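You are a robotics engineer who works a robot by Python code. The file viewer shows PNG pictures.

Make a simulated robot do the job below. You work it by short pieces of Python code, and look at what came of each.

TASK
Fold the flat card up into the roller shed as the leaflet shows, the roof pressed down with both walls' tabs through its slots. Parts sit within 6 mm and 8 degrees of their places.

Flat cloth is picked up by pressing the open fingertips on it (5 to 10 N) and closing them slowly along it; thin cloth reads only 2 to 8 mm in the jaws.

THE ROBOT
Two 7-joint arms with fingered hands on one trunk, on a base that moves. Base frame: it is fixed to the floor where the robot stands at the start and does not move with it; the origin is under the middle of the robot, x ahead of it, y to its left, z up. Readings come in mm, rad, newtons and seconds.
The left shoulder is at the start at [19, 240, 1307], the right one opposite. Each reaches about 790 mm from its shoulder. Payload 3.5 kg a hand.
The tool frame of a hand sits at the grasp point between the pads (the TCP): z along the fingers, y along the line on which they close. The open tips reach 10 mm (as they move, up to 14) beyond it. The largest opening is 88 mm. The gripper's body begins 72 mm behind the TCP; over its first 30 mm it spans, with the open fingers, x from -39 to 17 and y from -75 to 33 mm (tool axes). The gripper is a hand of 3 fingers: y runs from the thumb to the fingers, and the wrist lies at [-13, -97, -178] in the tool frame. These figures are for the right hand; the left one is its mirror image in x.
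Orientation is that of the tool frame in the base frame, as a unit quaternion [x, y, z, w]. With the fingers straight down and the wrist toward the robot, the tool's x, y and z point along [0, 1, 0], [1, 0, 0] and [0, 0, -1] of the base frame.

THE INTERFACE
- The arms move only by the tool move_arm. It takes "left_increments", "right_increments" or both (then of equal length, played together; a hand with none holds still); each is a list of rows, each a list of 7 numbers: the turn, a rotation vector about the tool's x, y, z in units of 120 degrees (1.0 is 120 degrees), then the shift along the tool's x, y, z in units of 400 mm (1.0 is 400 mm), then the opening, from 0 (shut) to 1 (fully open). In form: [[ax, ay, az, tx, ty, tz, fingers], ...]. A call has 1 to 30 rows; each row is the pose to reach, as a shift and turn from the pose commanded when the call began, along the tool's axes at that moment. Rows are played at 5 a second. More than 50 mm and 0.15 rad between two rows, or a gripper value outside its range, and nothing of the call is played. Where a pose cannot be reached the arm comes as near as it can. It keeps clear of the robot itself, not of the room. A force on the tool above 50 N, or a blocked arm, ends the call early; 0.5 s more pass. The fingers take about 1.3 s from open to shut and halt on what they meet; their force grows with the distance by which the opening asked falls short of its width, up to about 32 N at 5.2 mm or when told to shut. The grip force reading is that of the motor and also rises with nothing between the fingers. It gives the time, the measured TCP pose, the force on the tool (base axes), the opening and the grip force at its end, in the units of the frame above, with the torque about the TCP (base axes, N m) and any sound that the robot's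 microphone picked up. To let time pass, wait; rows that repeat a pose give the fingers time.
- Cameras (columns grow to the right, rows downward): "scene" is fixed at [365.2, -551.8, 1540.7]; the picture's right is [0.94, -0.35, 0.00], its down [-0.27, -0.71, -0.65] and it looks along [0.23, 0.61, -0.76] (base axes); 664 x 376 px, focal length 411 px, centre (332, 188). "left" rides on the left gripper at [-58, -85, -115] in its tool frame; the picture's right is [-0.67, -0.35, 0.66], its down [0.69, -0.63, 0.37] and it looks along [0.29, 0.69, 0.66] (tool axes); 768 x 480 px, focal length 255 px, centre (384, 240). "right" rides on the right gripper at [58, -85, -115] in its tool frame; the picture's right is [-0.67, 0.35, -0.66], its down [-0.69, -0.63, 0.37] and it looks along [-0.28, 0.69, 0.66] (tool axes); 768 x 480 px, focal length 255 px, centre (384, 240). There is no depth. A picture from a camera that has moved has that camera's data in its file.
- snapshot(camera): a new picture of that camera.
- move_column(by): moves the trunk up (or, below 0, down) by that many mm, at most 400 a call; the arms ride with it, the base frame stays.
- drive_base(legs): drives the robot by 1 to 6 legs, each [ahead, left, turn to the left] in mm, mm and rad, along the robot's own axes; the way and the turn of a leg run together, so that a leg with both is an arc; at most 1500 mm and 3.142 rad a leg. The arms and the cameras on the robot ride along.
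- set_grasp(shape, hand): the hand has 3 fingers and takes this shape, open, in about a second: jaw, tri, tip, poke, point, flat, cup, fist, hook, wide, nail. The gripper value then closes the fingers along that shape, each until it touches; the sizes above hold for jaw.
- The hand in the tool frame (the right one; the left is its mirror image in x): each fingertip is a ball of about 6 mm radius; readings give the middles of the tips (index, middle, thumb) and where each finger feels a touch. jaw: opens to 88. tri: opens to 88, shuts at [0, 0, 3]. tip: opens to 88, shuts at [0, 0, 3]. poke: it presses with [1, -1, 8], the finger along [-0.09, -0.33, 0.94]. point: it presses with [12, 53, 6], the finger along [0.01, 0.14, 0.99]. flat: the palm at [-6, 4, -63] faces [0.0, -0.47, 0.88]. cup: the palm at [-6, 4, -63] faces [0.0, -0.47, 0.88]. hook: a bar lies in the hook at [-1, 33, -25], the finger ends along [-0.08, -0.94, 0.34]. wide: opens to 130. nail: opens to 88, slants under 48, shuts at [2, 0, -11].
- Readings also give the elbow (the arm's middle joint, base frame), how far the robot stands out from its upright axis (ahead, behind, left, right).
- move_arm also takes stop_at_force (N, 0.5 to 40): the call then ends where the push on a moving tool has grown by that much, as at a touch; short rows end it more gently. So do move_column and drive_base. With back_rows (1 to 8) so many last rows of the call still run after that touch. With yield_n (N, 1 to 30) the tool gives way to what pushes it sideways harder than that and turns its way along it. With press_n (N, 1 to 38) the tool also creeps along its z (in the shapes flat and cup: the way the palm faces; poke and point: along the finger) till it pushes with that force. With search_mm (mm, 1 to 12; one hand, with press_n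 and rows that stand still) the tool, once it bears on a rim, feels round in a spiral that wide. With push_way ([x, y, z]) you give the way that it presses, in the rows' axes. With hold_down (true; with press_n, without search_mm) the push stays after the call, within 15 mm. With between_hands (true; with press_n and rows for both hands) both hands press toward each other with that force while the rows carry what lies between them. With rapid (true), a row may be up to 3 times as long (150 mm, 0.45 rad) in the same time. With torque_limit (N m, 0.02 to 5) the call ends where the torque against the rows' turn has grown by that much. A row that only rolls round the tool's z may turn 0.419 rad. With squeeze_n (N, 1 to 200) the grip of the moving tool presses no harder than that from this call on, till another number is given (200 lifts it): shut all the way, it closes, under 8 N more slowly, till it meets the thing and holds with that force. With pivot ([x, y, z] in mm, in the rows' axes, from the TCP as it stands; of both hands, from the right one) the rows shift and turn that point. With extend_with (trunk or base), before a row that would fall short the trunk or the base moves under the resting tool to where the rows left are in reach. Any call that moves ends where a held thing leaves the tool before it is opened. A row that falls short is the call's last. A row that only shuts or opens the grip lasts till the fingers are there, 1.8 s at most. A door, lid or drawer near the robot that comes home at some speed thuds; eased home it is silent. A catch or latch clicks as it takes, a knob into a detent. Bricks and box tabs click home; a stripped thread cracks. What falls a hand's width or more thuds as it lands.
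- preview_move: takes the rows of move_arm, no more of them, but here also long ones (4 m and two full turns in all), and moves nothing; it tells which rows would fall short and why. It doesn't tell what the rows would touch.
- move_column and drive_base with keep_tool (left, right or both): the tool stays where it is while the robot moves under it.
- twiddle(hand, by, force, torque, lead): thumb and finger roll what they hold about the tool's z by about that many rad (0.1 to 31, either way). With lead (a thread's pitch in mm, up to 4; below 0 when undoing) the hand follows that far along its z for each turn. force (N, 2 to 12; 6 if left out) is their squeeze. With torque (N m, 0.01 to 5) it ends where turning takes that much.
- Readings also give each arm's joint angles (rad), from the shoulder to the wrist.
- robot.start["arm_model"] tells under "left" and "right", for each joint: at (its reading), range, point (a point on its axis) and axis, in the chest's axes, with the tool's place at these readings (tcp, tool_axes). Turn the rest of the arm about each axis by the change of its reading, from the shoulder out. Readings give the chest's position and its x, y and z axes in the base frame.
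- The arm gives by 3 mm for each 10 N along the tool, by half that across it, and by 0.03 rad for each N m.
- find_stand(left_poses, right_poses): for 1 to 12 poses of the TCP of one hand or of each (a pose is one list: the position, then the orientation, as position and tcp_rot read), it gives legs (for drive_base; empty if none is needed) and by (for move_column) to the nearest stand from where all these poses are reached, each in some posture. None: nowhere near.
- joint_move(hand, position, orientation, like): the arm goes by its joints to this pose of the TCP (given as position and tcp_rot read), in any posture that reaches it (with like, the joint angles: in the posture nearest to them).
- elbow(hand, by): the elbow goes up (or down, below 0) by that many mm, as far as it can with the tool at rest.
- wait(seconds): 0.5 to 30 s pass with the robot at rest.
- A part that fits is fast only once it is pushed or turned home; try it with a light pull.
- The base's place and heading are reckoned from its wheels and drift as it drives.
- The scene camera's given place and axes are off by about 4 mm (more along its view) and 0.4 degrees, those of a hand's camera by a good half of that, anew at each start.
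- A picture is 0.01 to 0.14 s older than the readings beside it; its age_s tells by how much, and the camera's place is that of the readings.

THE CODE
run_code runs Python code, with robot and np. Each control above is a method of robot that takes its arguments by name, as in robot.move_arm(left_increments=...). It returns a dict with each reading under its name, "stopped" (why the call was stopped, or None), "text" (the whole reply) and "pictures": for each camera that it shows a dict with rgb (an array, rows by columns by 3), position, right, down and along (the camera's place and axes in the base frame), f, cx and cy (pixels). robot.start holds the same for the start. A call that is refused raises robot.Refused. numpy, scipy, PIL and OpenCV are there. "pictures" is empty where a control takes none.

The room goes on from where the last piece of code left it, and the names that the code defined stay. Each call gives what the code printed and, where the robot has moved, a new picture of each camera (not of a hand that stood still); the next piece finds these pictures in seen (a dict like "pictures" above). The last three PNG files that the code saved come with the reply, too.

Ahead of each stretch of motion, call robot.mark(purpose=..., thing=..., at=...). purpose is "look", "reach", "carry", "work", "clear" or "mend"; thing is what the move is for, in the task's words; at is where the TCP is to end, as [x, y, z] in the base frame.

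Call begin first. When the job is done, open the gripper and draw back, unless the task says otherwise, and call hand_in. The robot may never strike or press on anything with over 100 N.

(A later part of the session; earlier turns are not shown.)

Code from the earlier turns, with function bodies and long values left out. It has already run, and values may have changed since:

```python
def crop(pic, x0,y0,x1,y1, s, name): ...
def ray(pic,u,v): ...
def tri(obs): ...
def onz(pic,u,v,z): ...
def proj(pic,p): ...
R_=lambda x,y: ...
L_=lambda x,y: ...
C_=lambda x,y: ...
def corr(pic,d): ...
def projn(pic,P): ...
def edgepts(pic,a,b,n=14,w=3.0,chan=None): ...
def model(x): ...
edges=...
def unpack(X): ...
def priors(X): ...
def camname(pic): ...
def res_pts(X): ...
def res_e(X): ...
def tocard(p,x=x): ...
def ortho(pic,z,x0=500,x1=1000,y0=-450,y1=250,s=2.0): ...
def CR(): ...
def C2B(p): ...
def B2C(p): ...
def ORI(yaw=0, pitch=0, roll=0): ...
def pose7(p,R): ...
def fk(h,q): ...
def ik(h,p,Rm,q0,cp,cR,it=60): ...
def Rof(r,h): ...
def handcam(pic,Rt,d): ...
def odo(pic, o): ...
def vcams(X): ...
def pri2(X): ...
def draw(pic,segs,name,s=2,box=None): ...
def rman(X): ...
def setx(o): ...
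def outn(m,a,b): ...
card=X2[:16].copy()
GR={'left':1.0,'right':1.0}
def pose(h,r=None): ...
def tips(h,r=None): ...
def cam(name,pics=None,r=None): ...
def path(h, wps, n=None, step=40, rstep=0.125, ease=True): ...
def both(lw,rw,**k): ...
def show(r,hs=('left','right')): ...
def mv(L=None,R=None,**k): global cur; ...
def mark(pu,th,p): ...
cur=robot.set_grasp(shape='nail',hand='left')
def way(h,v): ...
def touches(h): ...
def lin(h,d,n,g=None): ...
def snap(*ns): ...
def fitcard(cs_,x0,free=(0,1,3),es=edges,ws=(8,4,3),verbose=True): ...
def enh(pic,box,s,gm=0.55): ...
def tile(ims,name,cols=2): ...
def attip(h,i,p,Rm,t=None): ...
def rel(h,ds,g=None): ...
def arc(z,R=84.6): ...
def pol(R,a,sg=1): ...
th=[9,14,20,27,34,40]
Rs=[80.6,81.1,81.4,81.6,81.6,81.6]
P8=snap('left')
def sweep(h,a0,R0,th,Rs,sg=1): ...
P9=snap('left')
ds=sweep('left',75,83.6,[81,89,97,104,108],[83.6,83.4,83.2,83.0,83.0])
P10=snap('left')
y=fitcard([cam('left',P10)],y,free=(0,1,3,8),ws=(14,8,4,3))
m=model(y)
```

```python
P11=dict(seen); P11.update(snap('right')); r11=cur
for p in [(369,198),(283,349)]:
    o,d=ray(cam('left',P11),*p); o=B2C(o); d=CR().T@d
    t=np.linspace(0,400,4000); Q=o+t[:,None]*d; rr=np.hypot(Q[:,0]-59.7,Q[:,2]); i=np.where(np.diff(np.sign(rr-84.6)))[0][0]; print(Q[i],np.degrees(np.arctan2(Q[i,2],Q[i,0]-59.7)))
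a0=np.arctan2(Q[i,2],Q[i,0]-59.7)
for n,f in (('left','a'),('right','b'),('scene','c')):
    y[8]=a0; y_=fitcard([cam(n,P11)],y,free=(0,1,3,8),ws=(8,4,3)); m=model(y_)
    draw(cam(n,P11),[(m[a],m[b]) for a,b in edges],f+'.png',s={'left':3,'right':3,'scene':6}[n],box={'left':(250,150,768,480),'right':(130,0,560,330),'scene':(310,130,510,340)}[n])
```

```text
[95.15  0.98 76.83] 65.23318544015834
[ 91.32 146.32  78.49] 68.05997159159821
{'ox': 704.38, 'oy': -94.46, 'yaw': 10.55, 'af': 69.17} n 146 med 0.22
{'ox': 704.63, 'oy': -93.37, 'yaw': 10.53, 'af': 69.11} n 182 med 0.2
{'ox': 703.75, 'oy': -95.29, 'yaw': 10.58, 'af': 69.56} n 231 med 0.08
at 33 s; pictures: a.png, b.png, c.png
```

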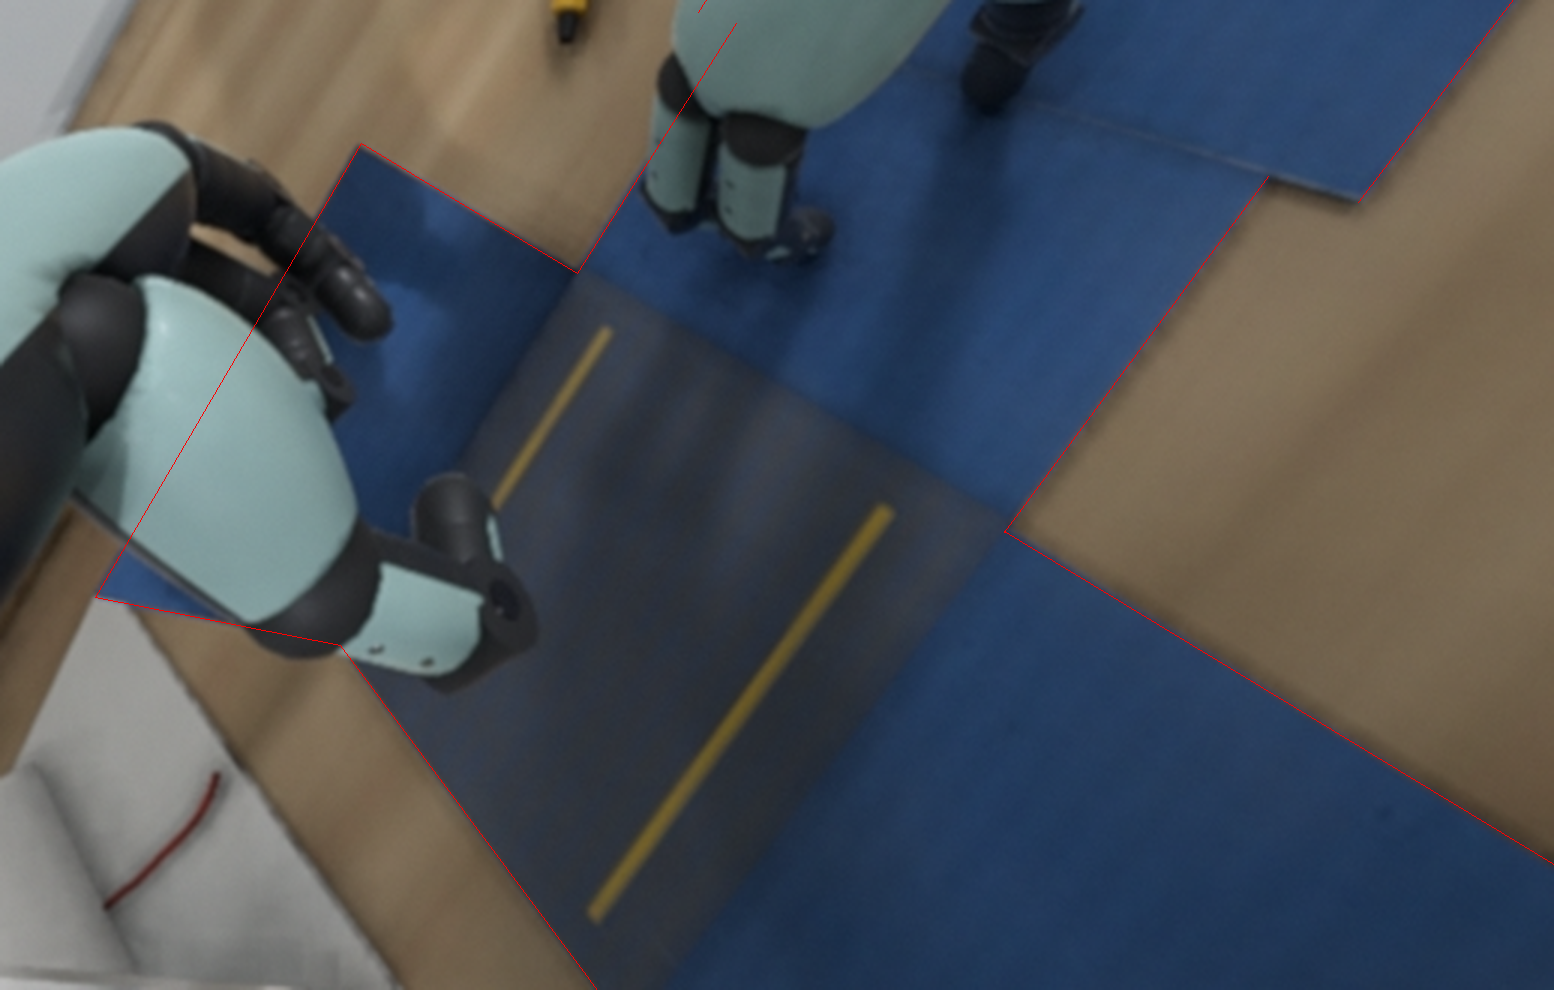

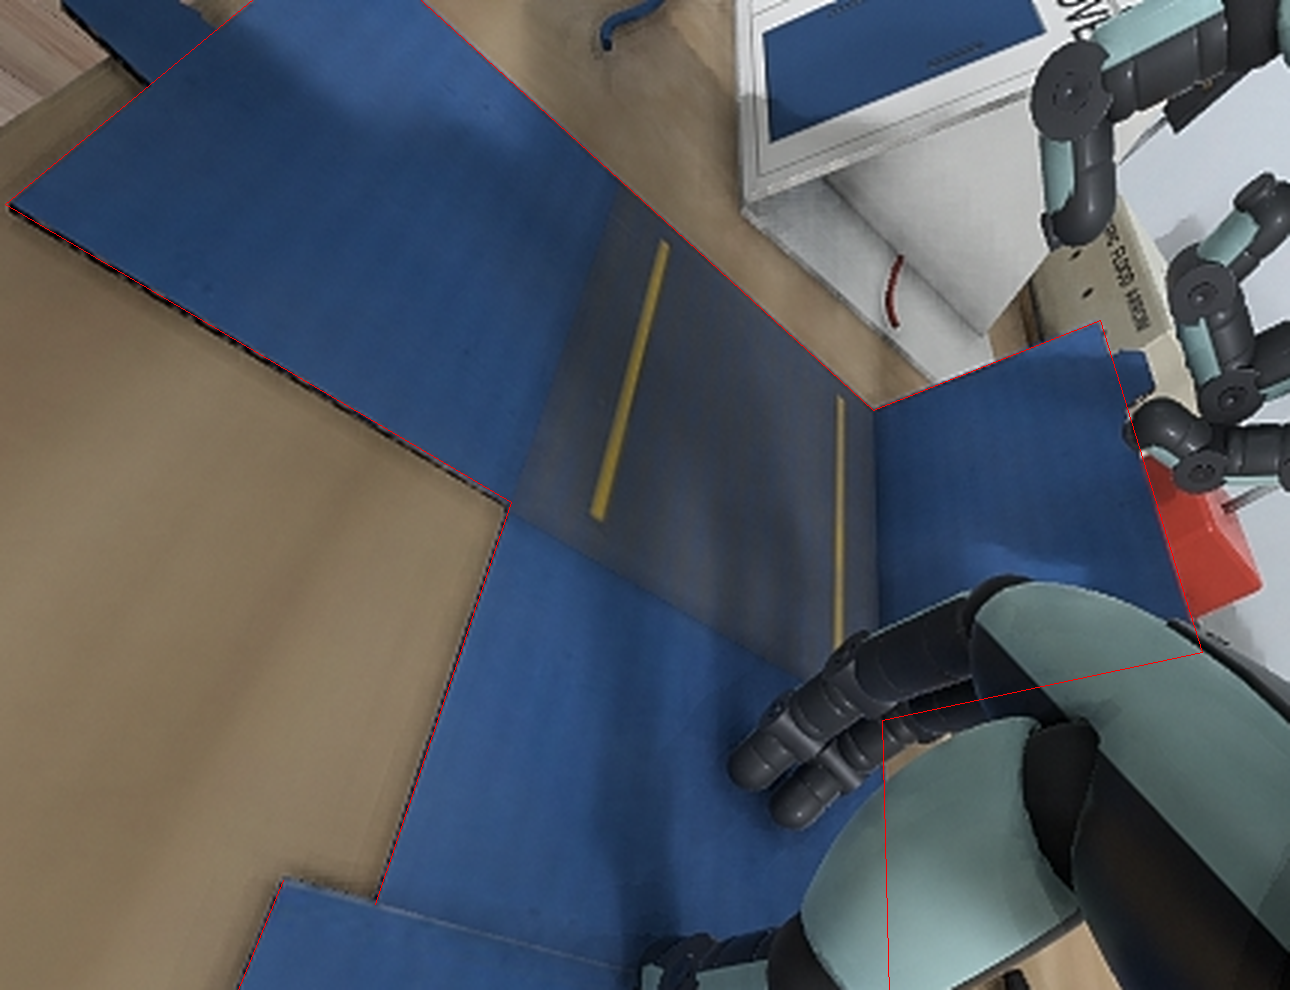

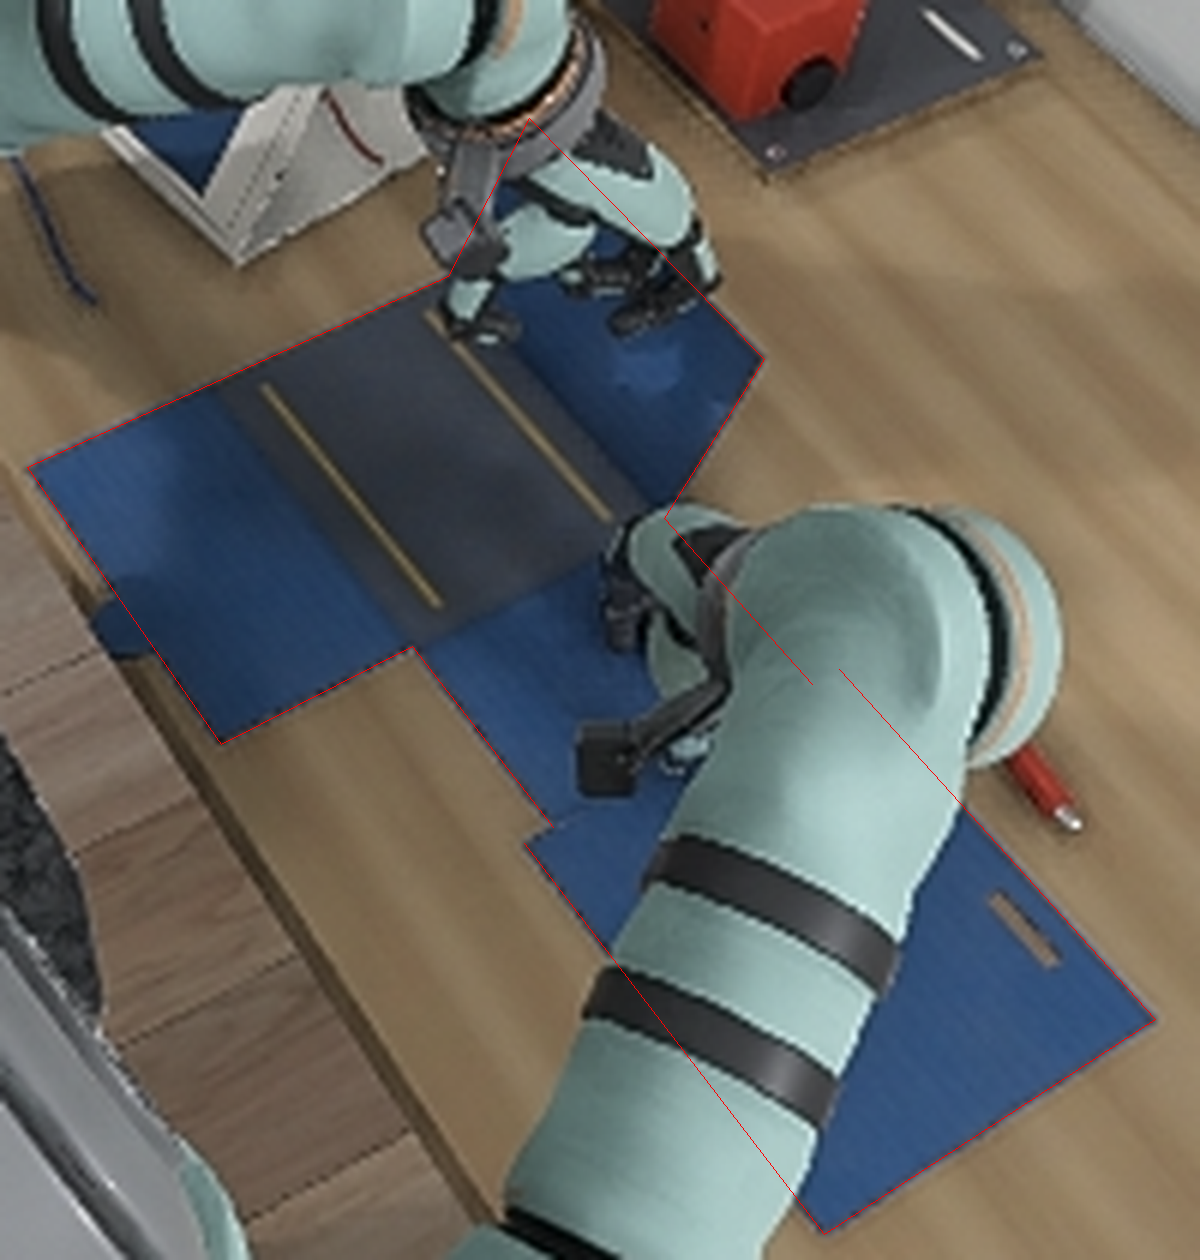

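```python
card[0],card[1],card[3]=704.2,-94.8,np.radians(10.56)
def wallpt(th,r,off,v,sg=1):
    a=np.radians(th); return np.array([sg*(59.7+r*np.cos(a)+off*np.sin(a)),v,-0.3+r*np.sin(a)-off*np.cos(a)])
Rl=pose('left')[1]; g=GR['left']; ti=[-0.8,23.0,-11.0]
W=[[75,36,97],[98,40,91],[103,42,78],wallpt(69,75,8,42)]+[wallpt(a,75,6.8,42) for a in (80,95,110,124)]
mark('work','crease the far side wall',attip('left',0,W[-1],Rl,ti))
mv(L=path('left',[(attip('left',0,p,Rl,ti),Rl,g) for p in W],step=14)); print(cur['left_fingertips'],touches('left'))
Pa=snap('left','right'); y=card.copy(); y[8]=np.radians(124)
for n in Pa: y_=fitcard([cam(n,Pa)],y,free=(0,1,3,8),ws=(8,4,3))
m=model(y_); draw(cam('right',Pa),[(m[a],m[b]) for a,b in edges],'a.png',s=3,box=(130,0,560,330))
mark('work','ease the far side wall back',attip('left',0,wallpt(78,75,6.8,42),Rl,ti))
mv(L=path('left',[(attip('left',0,wallpt(a,75,6.8,42),Rl,ti),Rl,g) for a in (110,95,84,76)],step=12)); print(touches('left'))
Pb=snap('left','right','scene'); y[8]=np.radians(86)
for n in Pb: y_=fitcard([cam(n,Pb)],y,free=(0,1,3,8),ws=(14,8,4,3))
```

```text
t 36.4 stopped: None {}
left tcp [ 0.11 49.72 59.1 ] F [ 0.64 -0.93 -0.4 ] w 38.0 gf 0.0 tips [[23.8, 42.3, 65.2], [5.4, 55.5, 99.3], [-21.7, 56.4, 75.2]] {'left_touch': [[-4.0, 21.7, -4.2], None, None]}
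  | left_touch: [[-4.0, 21.7, -4.2], -, -]
  | right_still pressing with: 22
  | right_touch: [[8.6, 27.8, 10.1], [-6.9, 24.5, 10.4], [3.4, -30.1, 10.2]]
  | left joints allow a turn about the tool's z of: [2.967, -0.698]
[[-0.4, 23.4, -10.2], [7.2, -3.4, -40.2], [0.3, -25.2, -12.0]] [[20.2, 39.7, 59.6], None, None]
{'ox': 702.57, 'oy': -94.89, 'yaw': 10.42, 'af': 124.98} n 91 med 0.12
{'ox': 704.54, 'oy': -90.89, 'yaw': 10.62, 'af': 125.3} n 145 med 0.17
t 38.4 stopped: None {}
left tcp [62.04 50.69 64.4 ] F [1.33 0.06 1.2 ] w 36.4 gf 0.1 tips [[86.4, 42.5, 70.9], [67.3, 56.5, 104.6], [40.2, 57.3, 80.5]] {'left_touch': [None, [8.9, 12.2, -18.5], None]}
  | left_touch: [-, [8.9, 12.2, -18.5], -]
  | right_still pressing with: 22
  | right_touch: [[8.8, 26.5, 10.1], [-7.2, 27.1, 10.5], [2.9, -29.2, 10.3]]
  | left joints allow a turn about the tool's z of: [2.618, -1.047]
[None, [79.1, 54.9, 80.6], None]
{'ox': 703.2, 'oy': -95.29, 'yaw': 10.79, 'af': 77.43} n 142 med 0.25
{'ox': 703.69, 'oy': -94.83, 'yaw': 10.34, 'af': 80.2} n 162 med 0.25
{'ox': 703.66, 'oy': -95.38, 'yaw': 10.62, 'af': 78.63} n 261 med 0.09
at 38 s; pictures: scene, left, a.png
```

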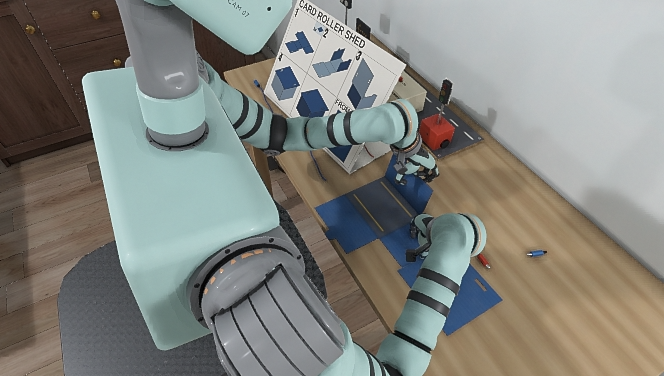

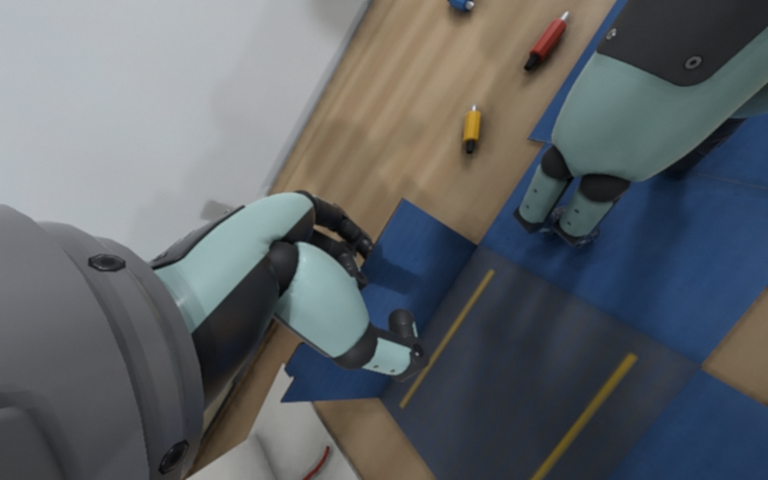

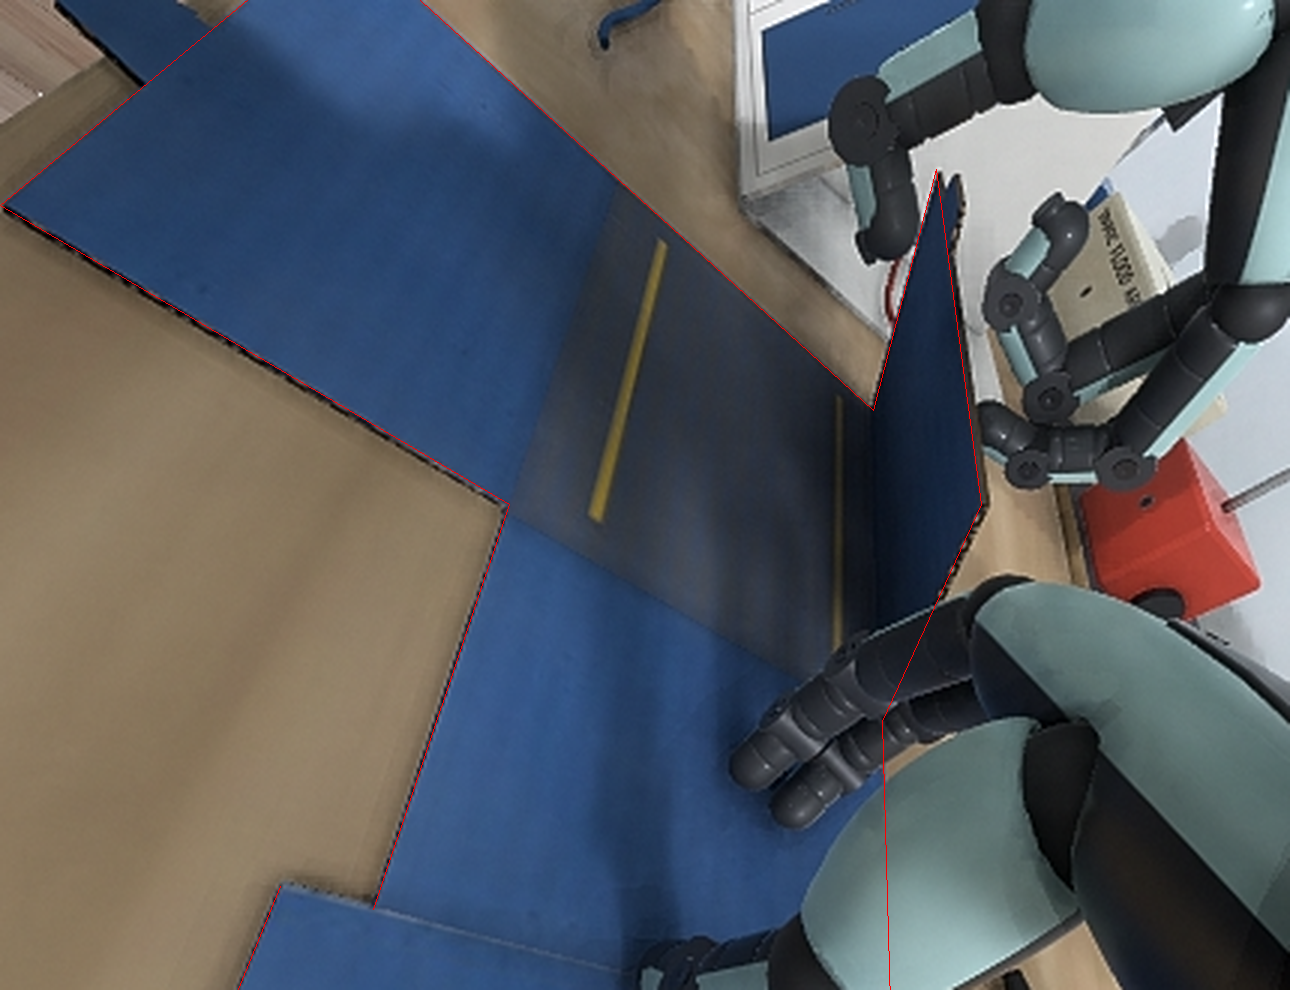

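```python
mark('work','ease the far side wall back',B2C(pose('left')[0])+[2,0,7])
mv(L=rel('left',[[0.5,0,3.5],[2,0,7]])); print(touches('left'))
Pb=snap('left','right','scene'); y[8]=np.radians(80)
for n in Pb: y_=fitcard([cam(n,Pb)],y,free=(0,1,3,8),ws=(14,8,4,3))
m=model(y_); draw(cam('right',Pb),[(m[a],m[b]) for a,b in edges],'a.png',s=5,box=(380,40,640,260))
```

```text
t 39.3 stopped: None {}
left tcp [63.08 50.8  70.6 ] F [ 0.05 -0.82 -0.5 ] w 36.4 gf 0.1 tips [[87.4, 42.6, 77.0], [68.4, 56.6, 110.8], [41.3, 57.4, 86.7]] {}
  | right_still pressing with: 22
  | right_touch: [[7.8, 26.8, 10.6], [-7.7, 26.6, 9.3], [2.1, -31.0, 9.5]]
  | left joints allow a turn about the tool's z of: [2.618, -1.047]
None
{'ox': 702.48, 'oy': -94.96, 'yaw': 10.5, 'af': 78.13} n 146 med 0.19
{'ox': 704.7, 'oy': -89.57, 'yaw': 11.05, 'af': 74.96} n 181 med 0.71
{'ox': 703.66, 'oy': -95.41, 'yaw': 10.62, 'af': 78.52} n 264 med 0.08
at 39 s; pictures: scene, left, a.png
```

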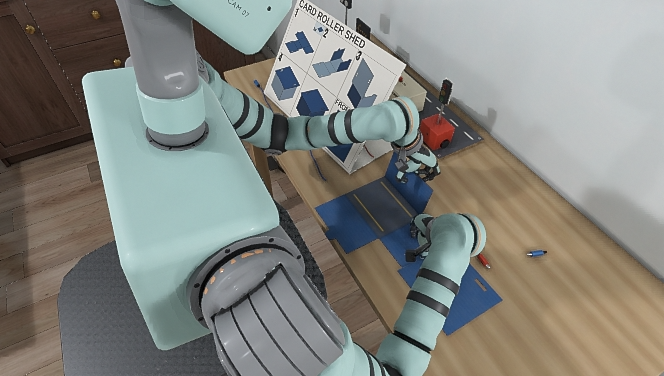

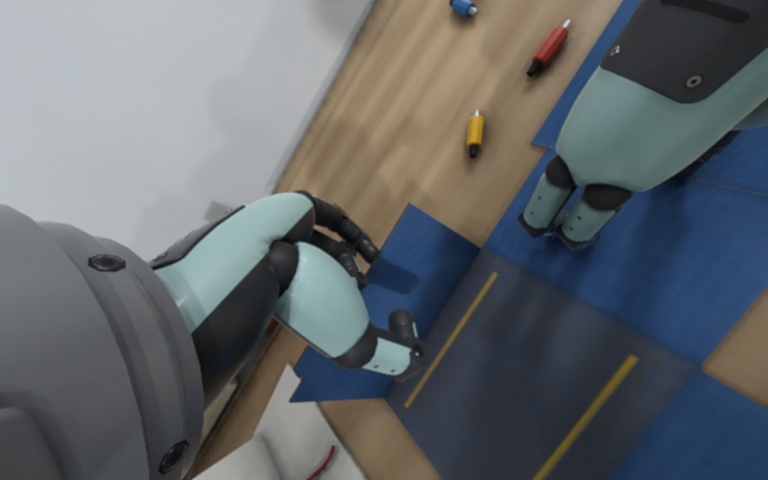

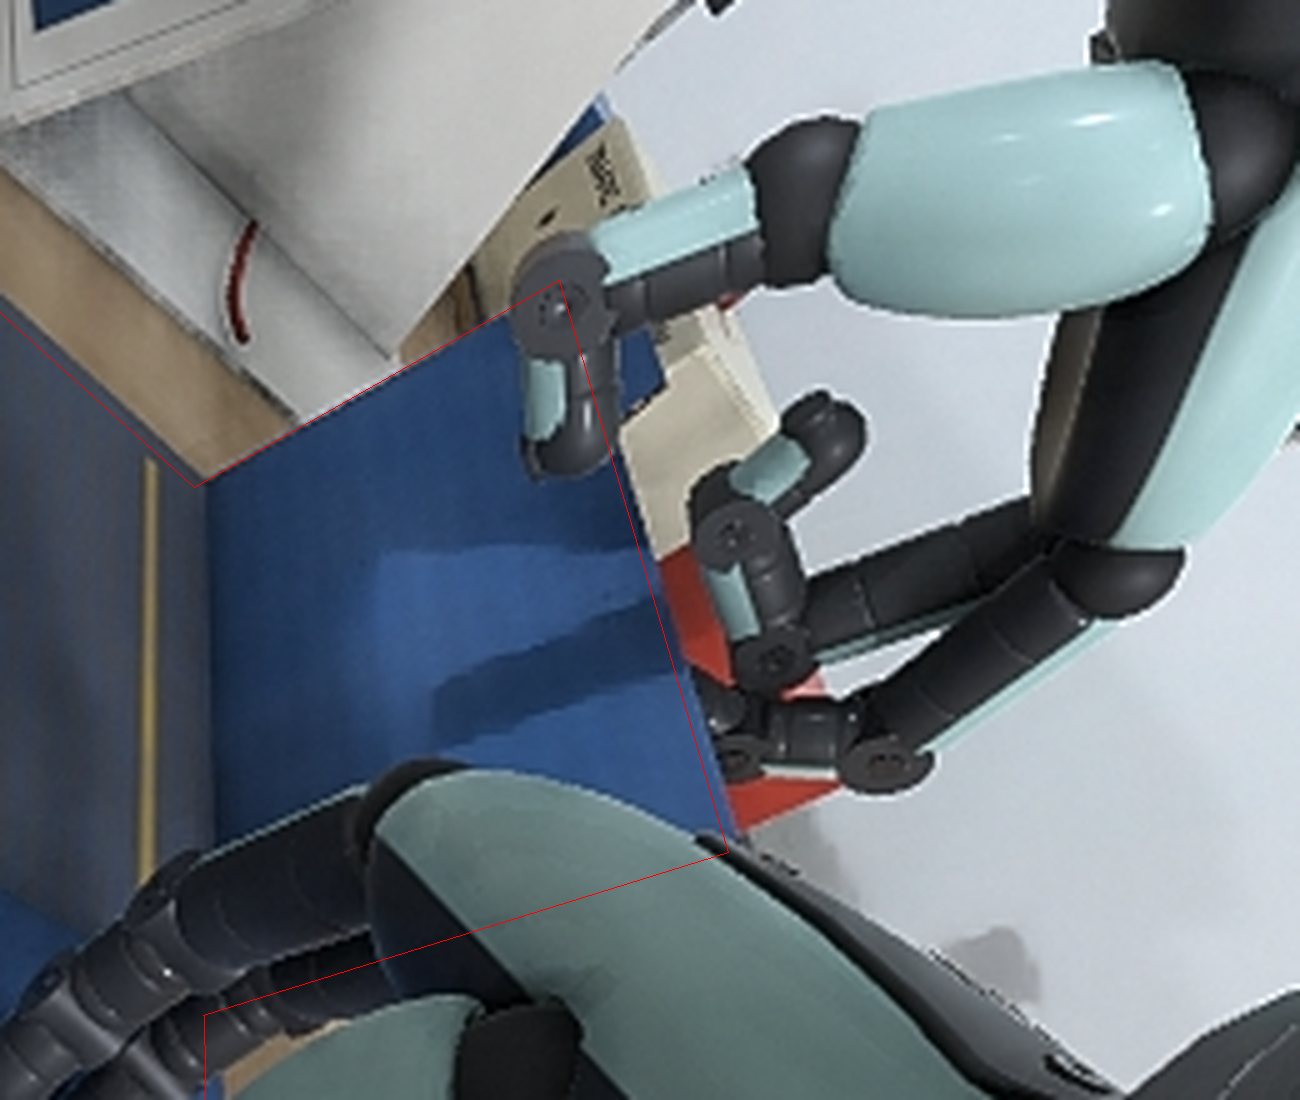

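```python
card[0],card[1],card[3]=703.4,-95.2,np.radians(10.58)
ti=[-0.5,23.4,-10.4]
def rr(a): return float(np.interp(a,[95,125],[81,77]))
W=[wallpt(a,rr(a),6.8,42) for a in (85,100,115,130,145.3)]
mark('work','crease the far side wall',attip('left',0,W[-1],Rl,ti))
mv(L=path('left',[(attip('left',0,p,Rl,ti),Rl,g) for p in W],step=16)); print(cur['left_fingertips'],touches('left'))
Pa=snap('left','right','scene'); y=card.copy(); y[8]=np.radians(146)
for n in Pa: y_=fitcard([cam(n,Pa)],y,free=(0,1,3,8),ws=(6,4,3))
m=model(y_); draw(cam('right',Pa),[(m[a],m[b]) for a,b in edges],'a.png',s=3,box=(130,0,560,330))
mark('work','ease the far side wall back',attip('left',0,wallpt(84,81,6.8,42),Rl,ti))
mv(L=path('left',[(attip('left',0,wallpt(a,rr(a),6.8,42),Rl,ti),Rl,g) for a in (130,115,100,90,84)],step=13)); print(touches('left'))
Pb=snap('left','right','scene'); y[8]=np.radians(89)
for n in Pb: y_=fitcard([cam(n,Pb)],y,free=(0,1,3,8),ws=(8,4,3))
```

```text
t 41.6 stopped: None {}
left tcp [-22.14  49.2   47.6 ] F [ 8.35  1.7  11.  ] w 40.7 gf 0.0 tips [[5.0, 41.3, 54.2], [-17.3, 55.1, 87.9], [-44.2, 55.7, 63.5]] {'left_touch': [[-3.4, 24.8, -5.3], None, None]}
  | left_touch: [[-3.4, 24.8, -5.3], -, -]
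  | right_still pressing with: 22
  | right_touch: [[9.2, 27.0, 10.0], [-6.7, 25.6, 9.7], [4.1, -29.4, 10.5]]
  | left joints allow a turn about the tool's z of: [5.411, -0.698]
[[-0.1, 26.9, -11.0], [7.2, -3.4, -40.2], [0.3, -25.2, -12.0]] [[1.3, 39.0, 48.9], None, None]
{'ox': 702.68, 'oy': -94.09, 'yaw': 10.64, 'af': 147.62} n 90 med 0.18
{'ox': 703.4, 'oy': -90.99, 'yaw': 11.16, 'af': 146.01} n 102 med 0.45
{'ox': 703.37, 'oy': -95.3, 'yaw': 10.8, 'af': 146.01} n 169 med 0.07
t 43.9 stopped: None {}
left tcp [50.88 49.09 68.1 ] F [-0.84 -0.15  0.3 ] w 37.0 gf 0.1 tips [[75.7, 40.5, 74.6], [56.9, 54.6, 108.3], [29.4, 56.0, 84.6]] {}
  | right_still pressing with: 22
  | right_touch: [[7.5, 28.6, 10.3], [-6.8, 25.9, 9.8], [3.3, -31.6, 9.0]]
  | left joints allow a turn about the tool's z of: [2.793, -0.873]
None
{'ox': 702.49, 'oy': -94.98, 'yaw': 11.05, 'af': 96.32} n 136 med 0.18
{'ox': 704.48, 'oy': -90.81, 'yaw': 11.05, 'af': 95.68} n 154 med 0.4
{'ox': 703.42, 'oy': -95.28, 'yaw': 10.77, 'af': 97.76} n 260 med 0.08
at 44 s; pictures: scene, left, a.png
```

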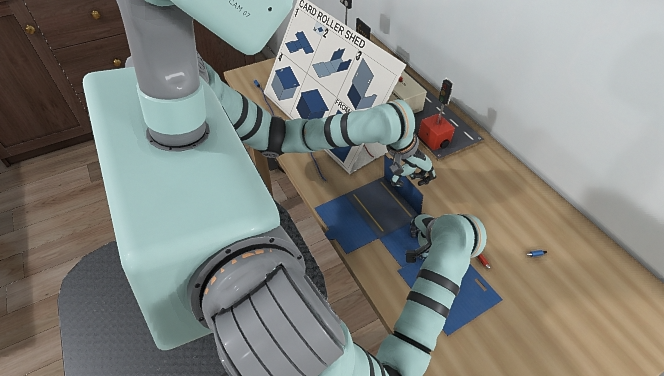

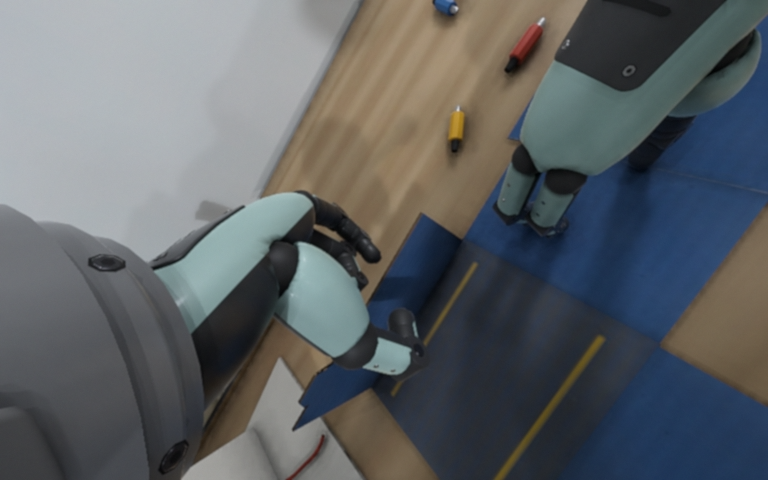

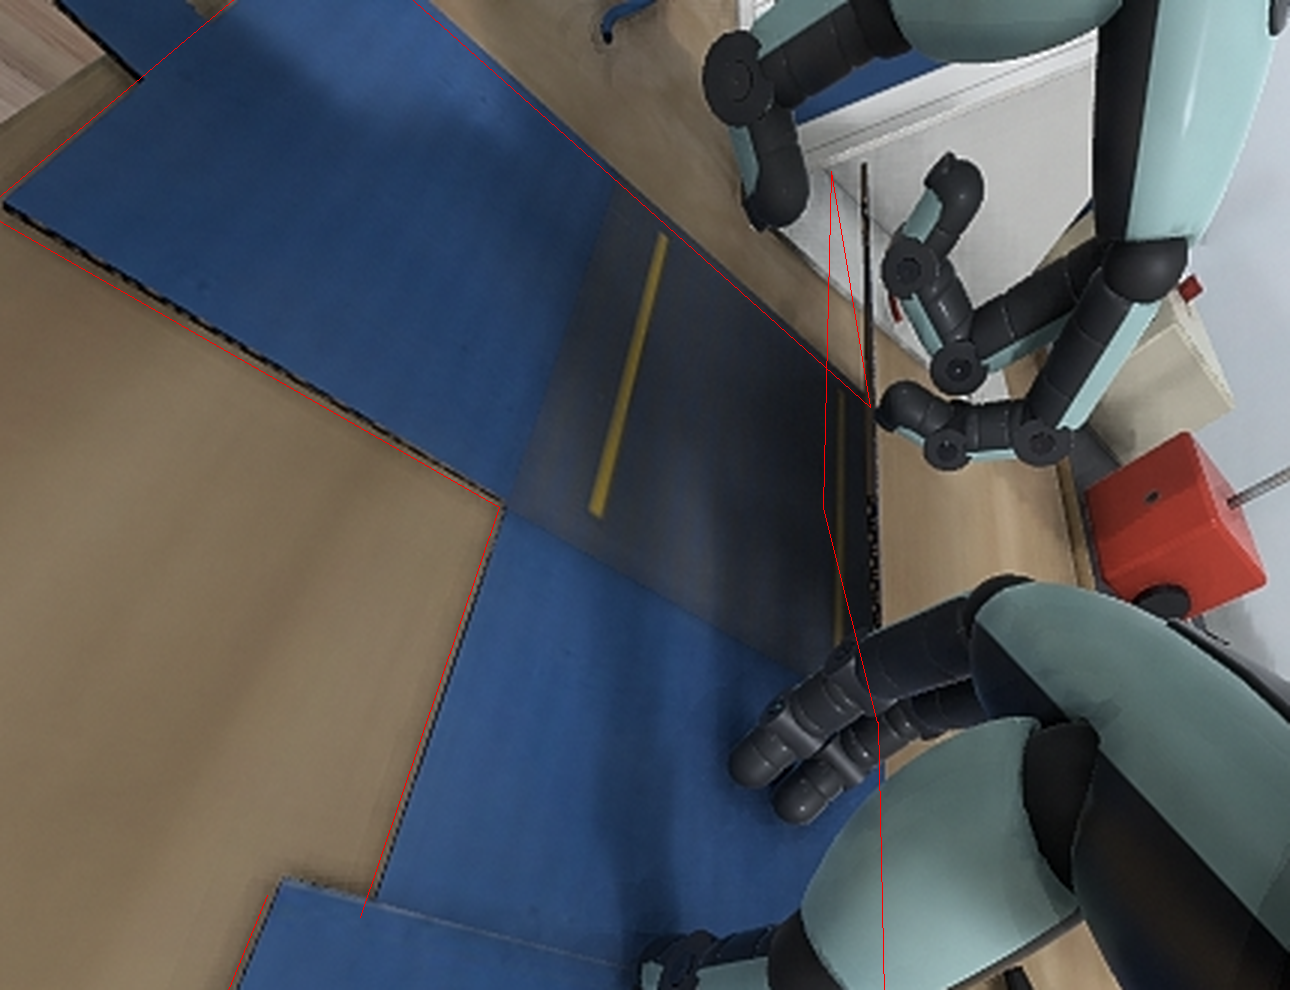

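```python
card[0],card[1],card[3]=703.2,-95.2,np.radians(10.78); card[8]=np.radians(97)
tt=[0.3,-28.5,-12.0]; Rn=ORI(-40,-20); g=GR['left']; g2=43/88
p0=B2C(pose('left')[0])
Wn=[(p0+[1,0,14],Rl,g),(p0+[-10,2,30],Rl,g),(p0+[-70,8,35],ORI(-24,0),g),(attip('left',2,[-160,64,60],ORI(-36,-15),tt),ORI(-36,-15),g2),(attip('left',2,[-176,62,8],Rn,tt),Rn,g2)]
Ln=path('left',Wn,step=32); print(len(Ln)); print(robot.preview_move(left_increments=Ln)['text'])
def cpt(h,tcp,Rm,t): return np.array(tcp)+CR().T@Rm@np.array(t,float)
for nm,t in (('wrist',[13,-97,-178]),('cam',[-58,-85,-115]),('index',[-.5,27,-11])): print(nm,cpt('left',Wn[-1][0],Rn,t))
rows=path('left',[(attip('left',2,[-163,61,-9],Rn,tt),Rn,g2)],n=1); print(robot.preview_move(left_increments=Ln+rows)['text'])
m=model(card); draw(cam('left',Pb),[(m[a],m[b]) for a,b in edges],'a.png',s=4,box=(270,190,600,450)); draw(cam('right',Pb),[(m[a],m[b]) for a,b in edges],'b.png',s=5,box=(380,40,640,260))
```

```text
12
every row is in reach
left fingertips at the last pose, as now bent (base frame): [[561.0, -94.0, 787.0], [534.0, -70.0, 805.0], [521.0, -70.0, 771.0]]
wrist [-260.64  149.6   140.56]
cam [-281.13   74.11   85.46]
index [-136.3    27.64   26.04]
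every row is in reach
left fingertips at the last pose, as now bent (base frame): [[574.0, -92.0, 770.0], [547.0, -68.0, 788.0], [534.0, -69.0, 754.0]]
at 44 s; pictures: scene, a.png, b.png
```

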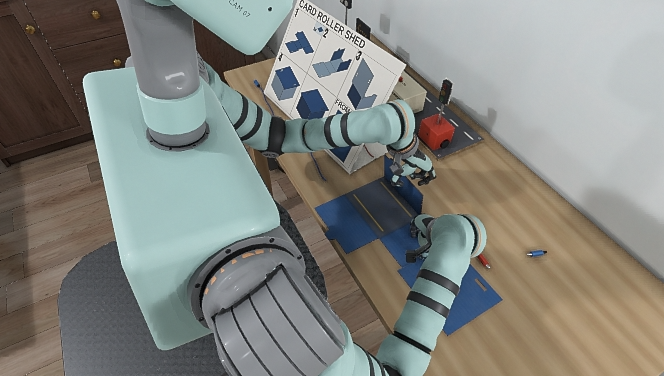

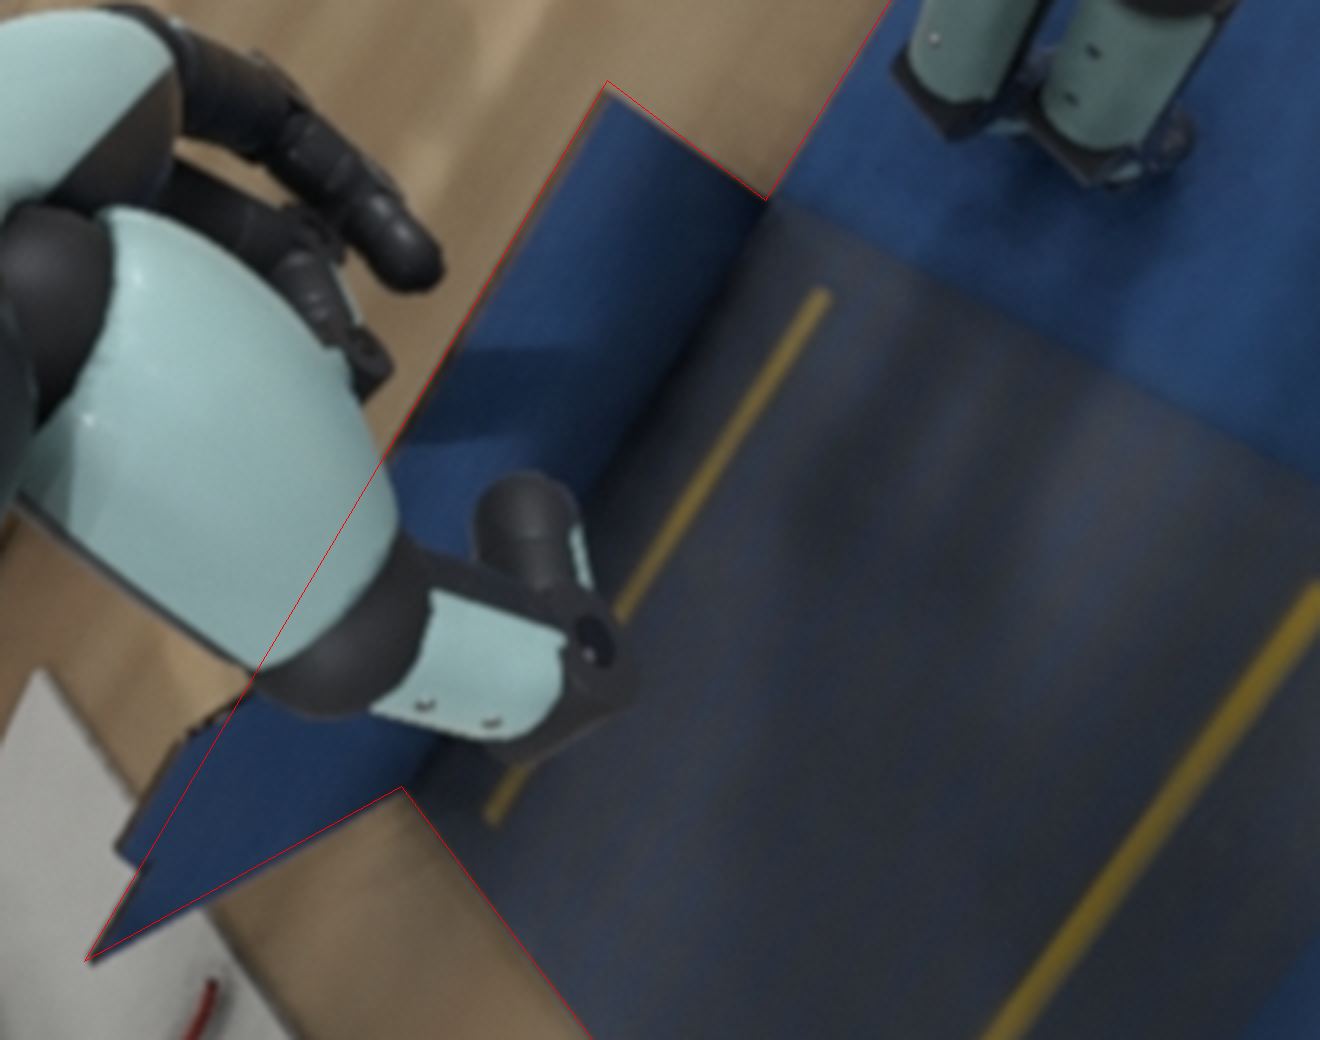

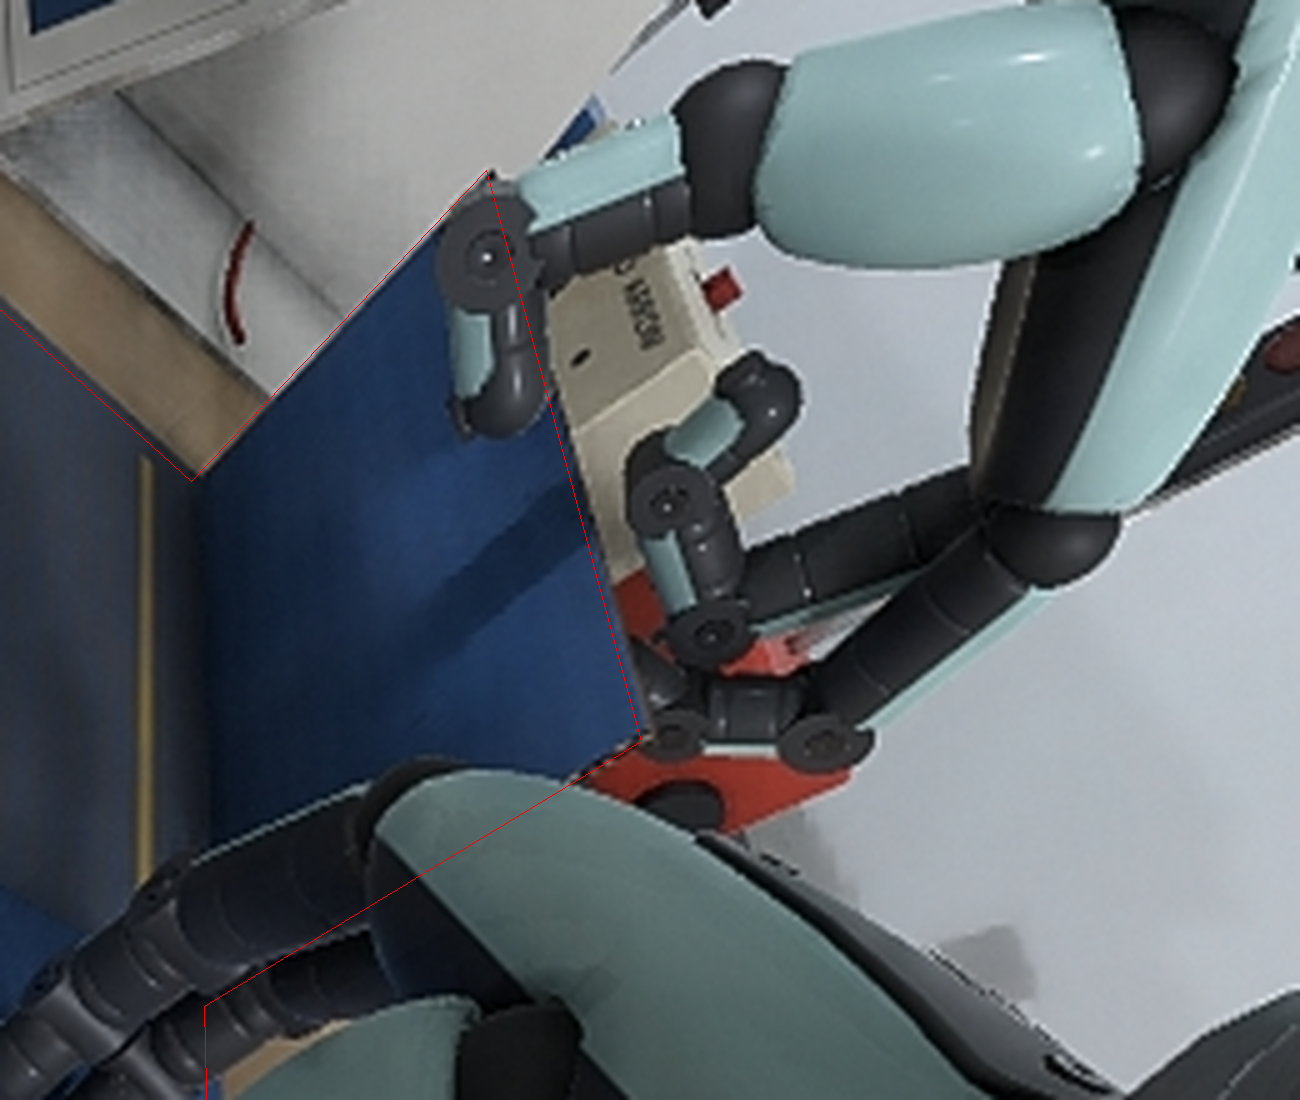

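```python
mark('reach','tab of the near side wall',Wn[-1][0])
mv(L=Ln); print(cur['left_fingertips'],B2C(cur['left_elbow']))
Pc=snap('left','right','scene')
for n in Pc: y_=fitcard([cam(n,Pc)],card,free=(0,1,3,8),ws=(6,4,3))
def segs(x,tabs=True):
    m=model(x); s=[(m[a],m[b]) for a,b in edges]
    c,sn=np.cos(x[3]),np.sin(x[3]); T=lambda u,v,w:np.array([x[0]+c*u-sn*v,x[1]+sn*u+c*v,x[2]+w])
    for sg,a,vc,h in((-1,x[7],61.2,15),(1,x[8],113.5,9.5)):
        q=[T(sg*(x[4]/2+r*np.cos(a)),vc+dv,r*np.sin(a)) for r,dv in((x[6],-15),(x[6]+h,-9.5),(x[6]+h,9.5),(x[6],15))]
        s+=list(zip(q[:-1],q[1:]))
    for uc,d0 in((-57.3,46.3),(57.3,98.5)):
        vb,wb=-x[12]*np.cos(x[9]),x[12]*np.sin(x[9]);a=x[9]+x[10]
        q=[T(uc+du,vb-d*np.cos(a),wb+d*np.sin(a)) for du,d in((-3.6,d0),(3.6,d0),(3.6,d0+30.6),(-3.6,d0+30.6),(-3.6,d0))]
        s+=list(zip(q[:-1],q[1:]))
    return s
draw(cam('left',Pc),segs(card),'a.png',s=3,box=(280,60,768,480)); draw(cam('right',Pc),segs(card),'b.png',s=3,box=(60,0,560,330))
```

```text
t 47.4 stopped: None {}
left tcp [-153.51   40.12    5.6 ] F [ 0.   -0.51  0.3 ] w 43.0 gf 0.1 tips [[-137.7, 25.6, 25.0], [-161.3, 55.1, 41.8], [-177.4, 58.8, 6.6]] {}
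  | right_still pressing with: 22
  | right_touch: [[8.2, 28.0, 9.6], [-7.3, 26.1, 10.0], [3.4, -30.1, 10.3]]
  | left joints allow a turn about the tool's z of: [2.618, -0.698]
[[-1.0, 26.8, -10.8], [6.5, -2.1, -39.3], [-1.1, -28.1, -11.4]] [-350.17  420.31  142.7 ]
Traceback (most recent call last):
  File "code33", line 5, in <module>
    for n in Pc: y_=fitcard([cam(n,Pc)],card,free=(0,1,3,8),ws=(6,4,3))
                    ~~~~~~~^^^^^^^^^^^^^^^^^^^^^^^^^^^^^^^^^^^^^^^^^^^^
  File "code19", line 21, in fitcard
    s=least_squares(rs,x[free],loss='cauchy',f_scale=w/4,x_scale=[1 if i not in(3,7,8,9,10) else .01 for i in free]);x[free]=s.x
  File "code19", line 20, in rs
    return np.concatenate(r)
           ~~~~~~~~~~~~~~^^^
ValueError: need at least one array to concatenate
at 47 s; pictures: scene, left
```

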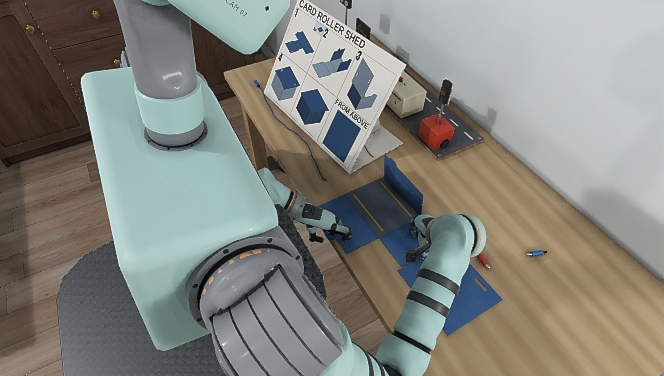

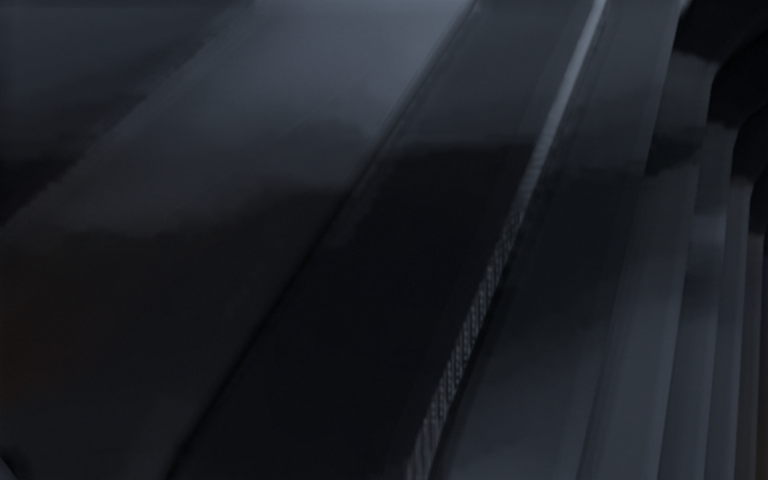

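```python
def segs(x,tabs=True):
    m=model(x); s=[(m[a],m[b]) for a,b in edges]
    c,sn=np.cos(x[3]),np.sin(x[3]); T=lambda u,v,w:np.array([x[0]+c*u-sn*v,x[1]+sn*u+c*v,x[2]+w])
    for sg,a,vc,h in((-1,x[7],61.2,15),(1,x[8],113.5,9.5)):
        q=[T(sg*(x[4]/2+r*np.cos(a)),vc+dv,r*np.sin(a)) for r,dv in((x[6],-15),(x[6]+h,-9.5),(x[6]+h,9.5),(x[6],15))]
        s+=list(zip(q[:-1],q[1:]))
    for uc,d0 in((-57.3,46.3),(57.3,98.5)):
        vb,wb=-x[12]*np.cos(x[9]),x[12]*np.sin(x[9]);a=x[9]+x[10]
        q=[T(uc+du,vb-d*np.cos(a),wb+d*np.sin(a)) for du,d in((-3.6,d0),(3.6,d0),(3.6,d0+30.6),(-3.6,d0+30.6),(-3.6,d0))]
        s+=list(zip(q[:-1],q[1:]))
    return s
for n in ('right','scene'): y_=fitcard([cam(n,Pc)],card,free=(0,1,3,8),ws=(6,4,3))
draw(cam('right',Pc),segs(card),'b.png',s=2.5,box=(0,0,560,330))
enh(Pc['scene'],(240,140,440,300),7,0.7).save('a.png')
print((projn(cam('scene',Pc),Pc['left']['position'])[0]-[240,140])*7, B2C(Pc['left']['position']), cur['left_wrist_torque'],cur['chest position'])
```

```text
{'ox': 704.5, 'oy': -92.18, 'yaw': 10.89, 'af': 97.4} n 176 med 0.24
{'ox': 703.34, 'oy': -95.21, 'yaw': 10.79, 'af': 97.45} n 263 med 0.09
[214.46 670.86] [-283.42   72.08   83.7 ] [-0.02, 0.0, 0.0] [290.5, -163.0, 1154.8]
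at 47 s; pictures: b.png, a.png
```

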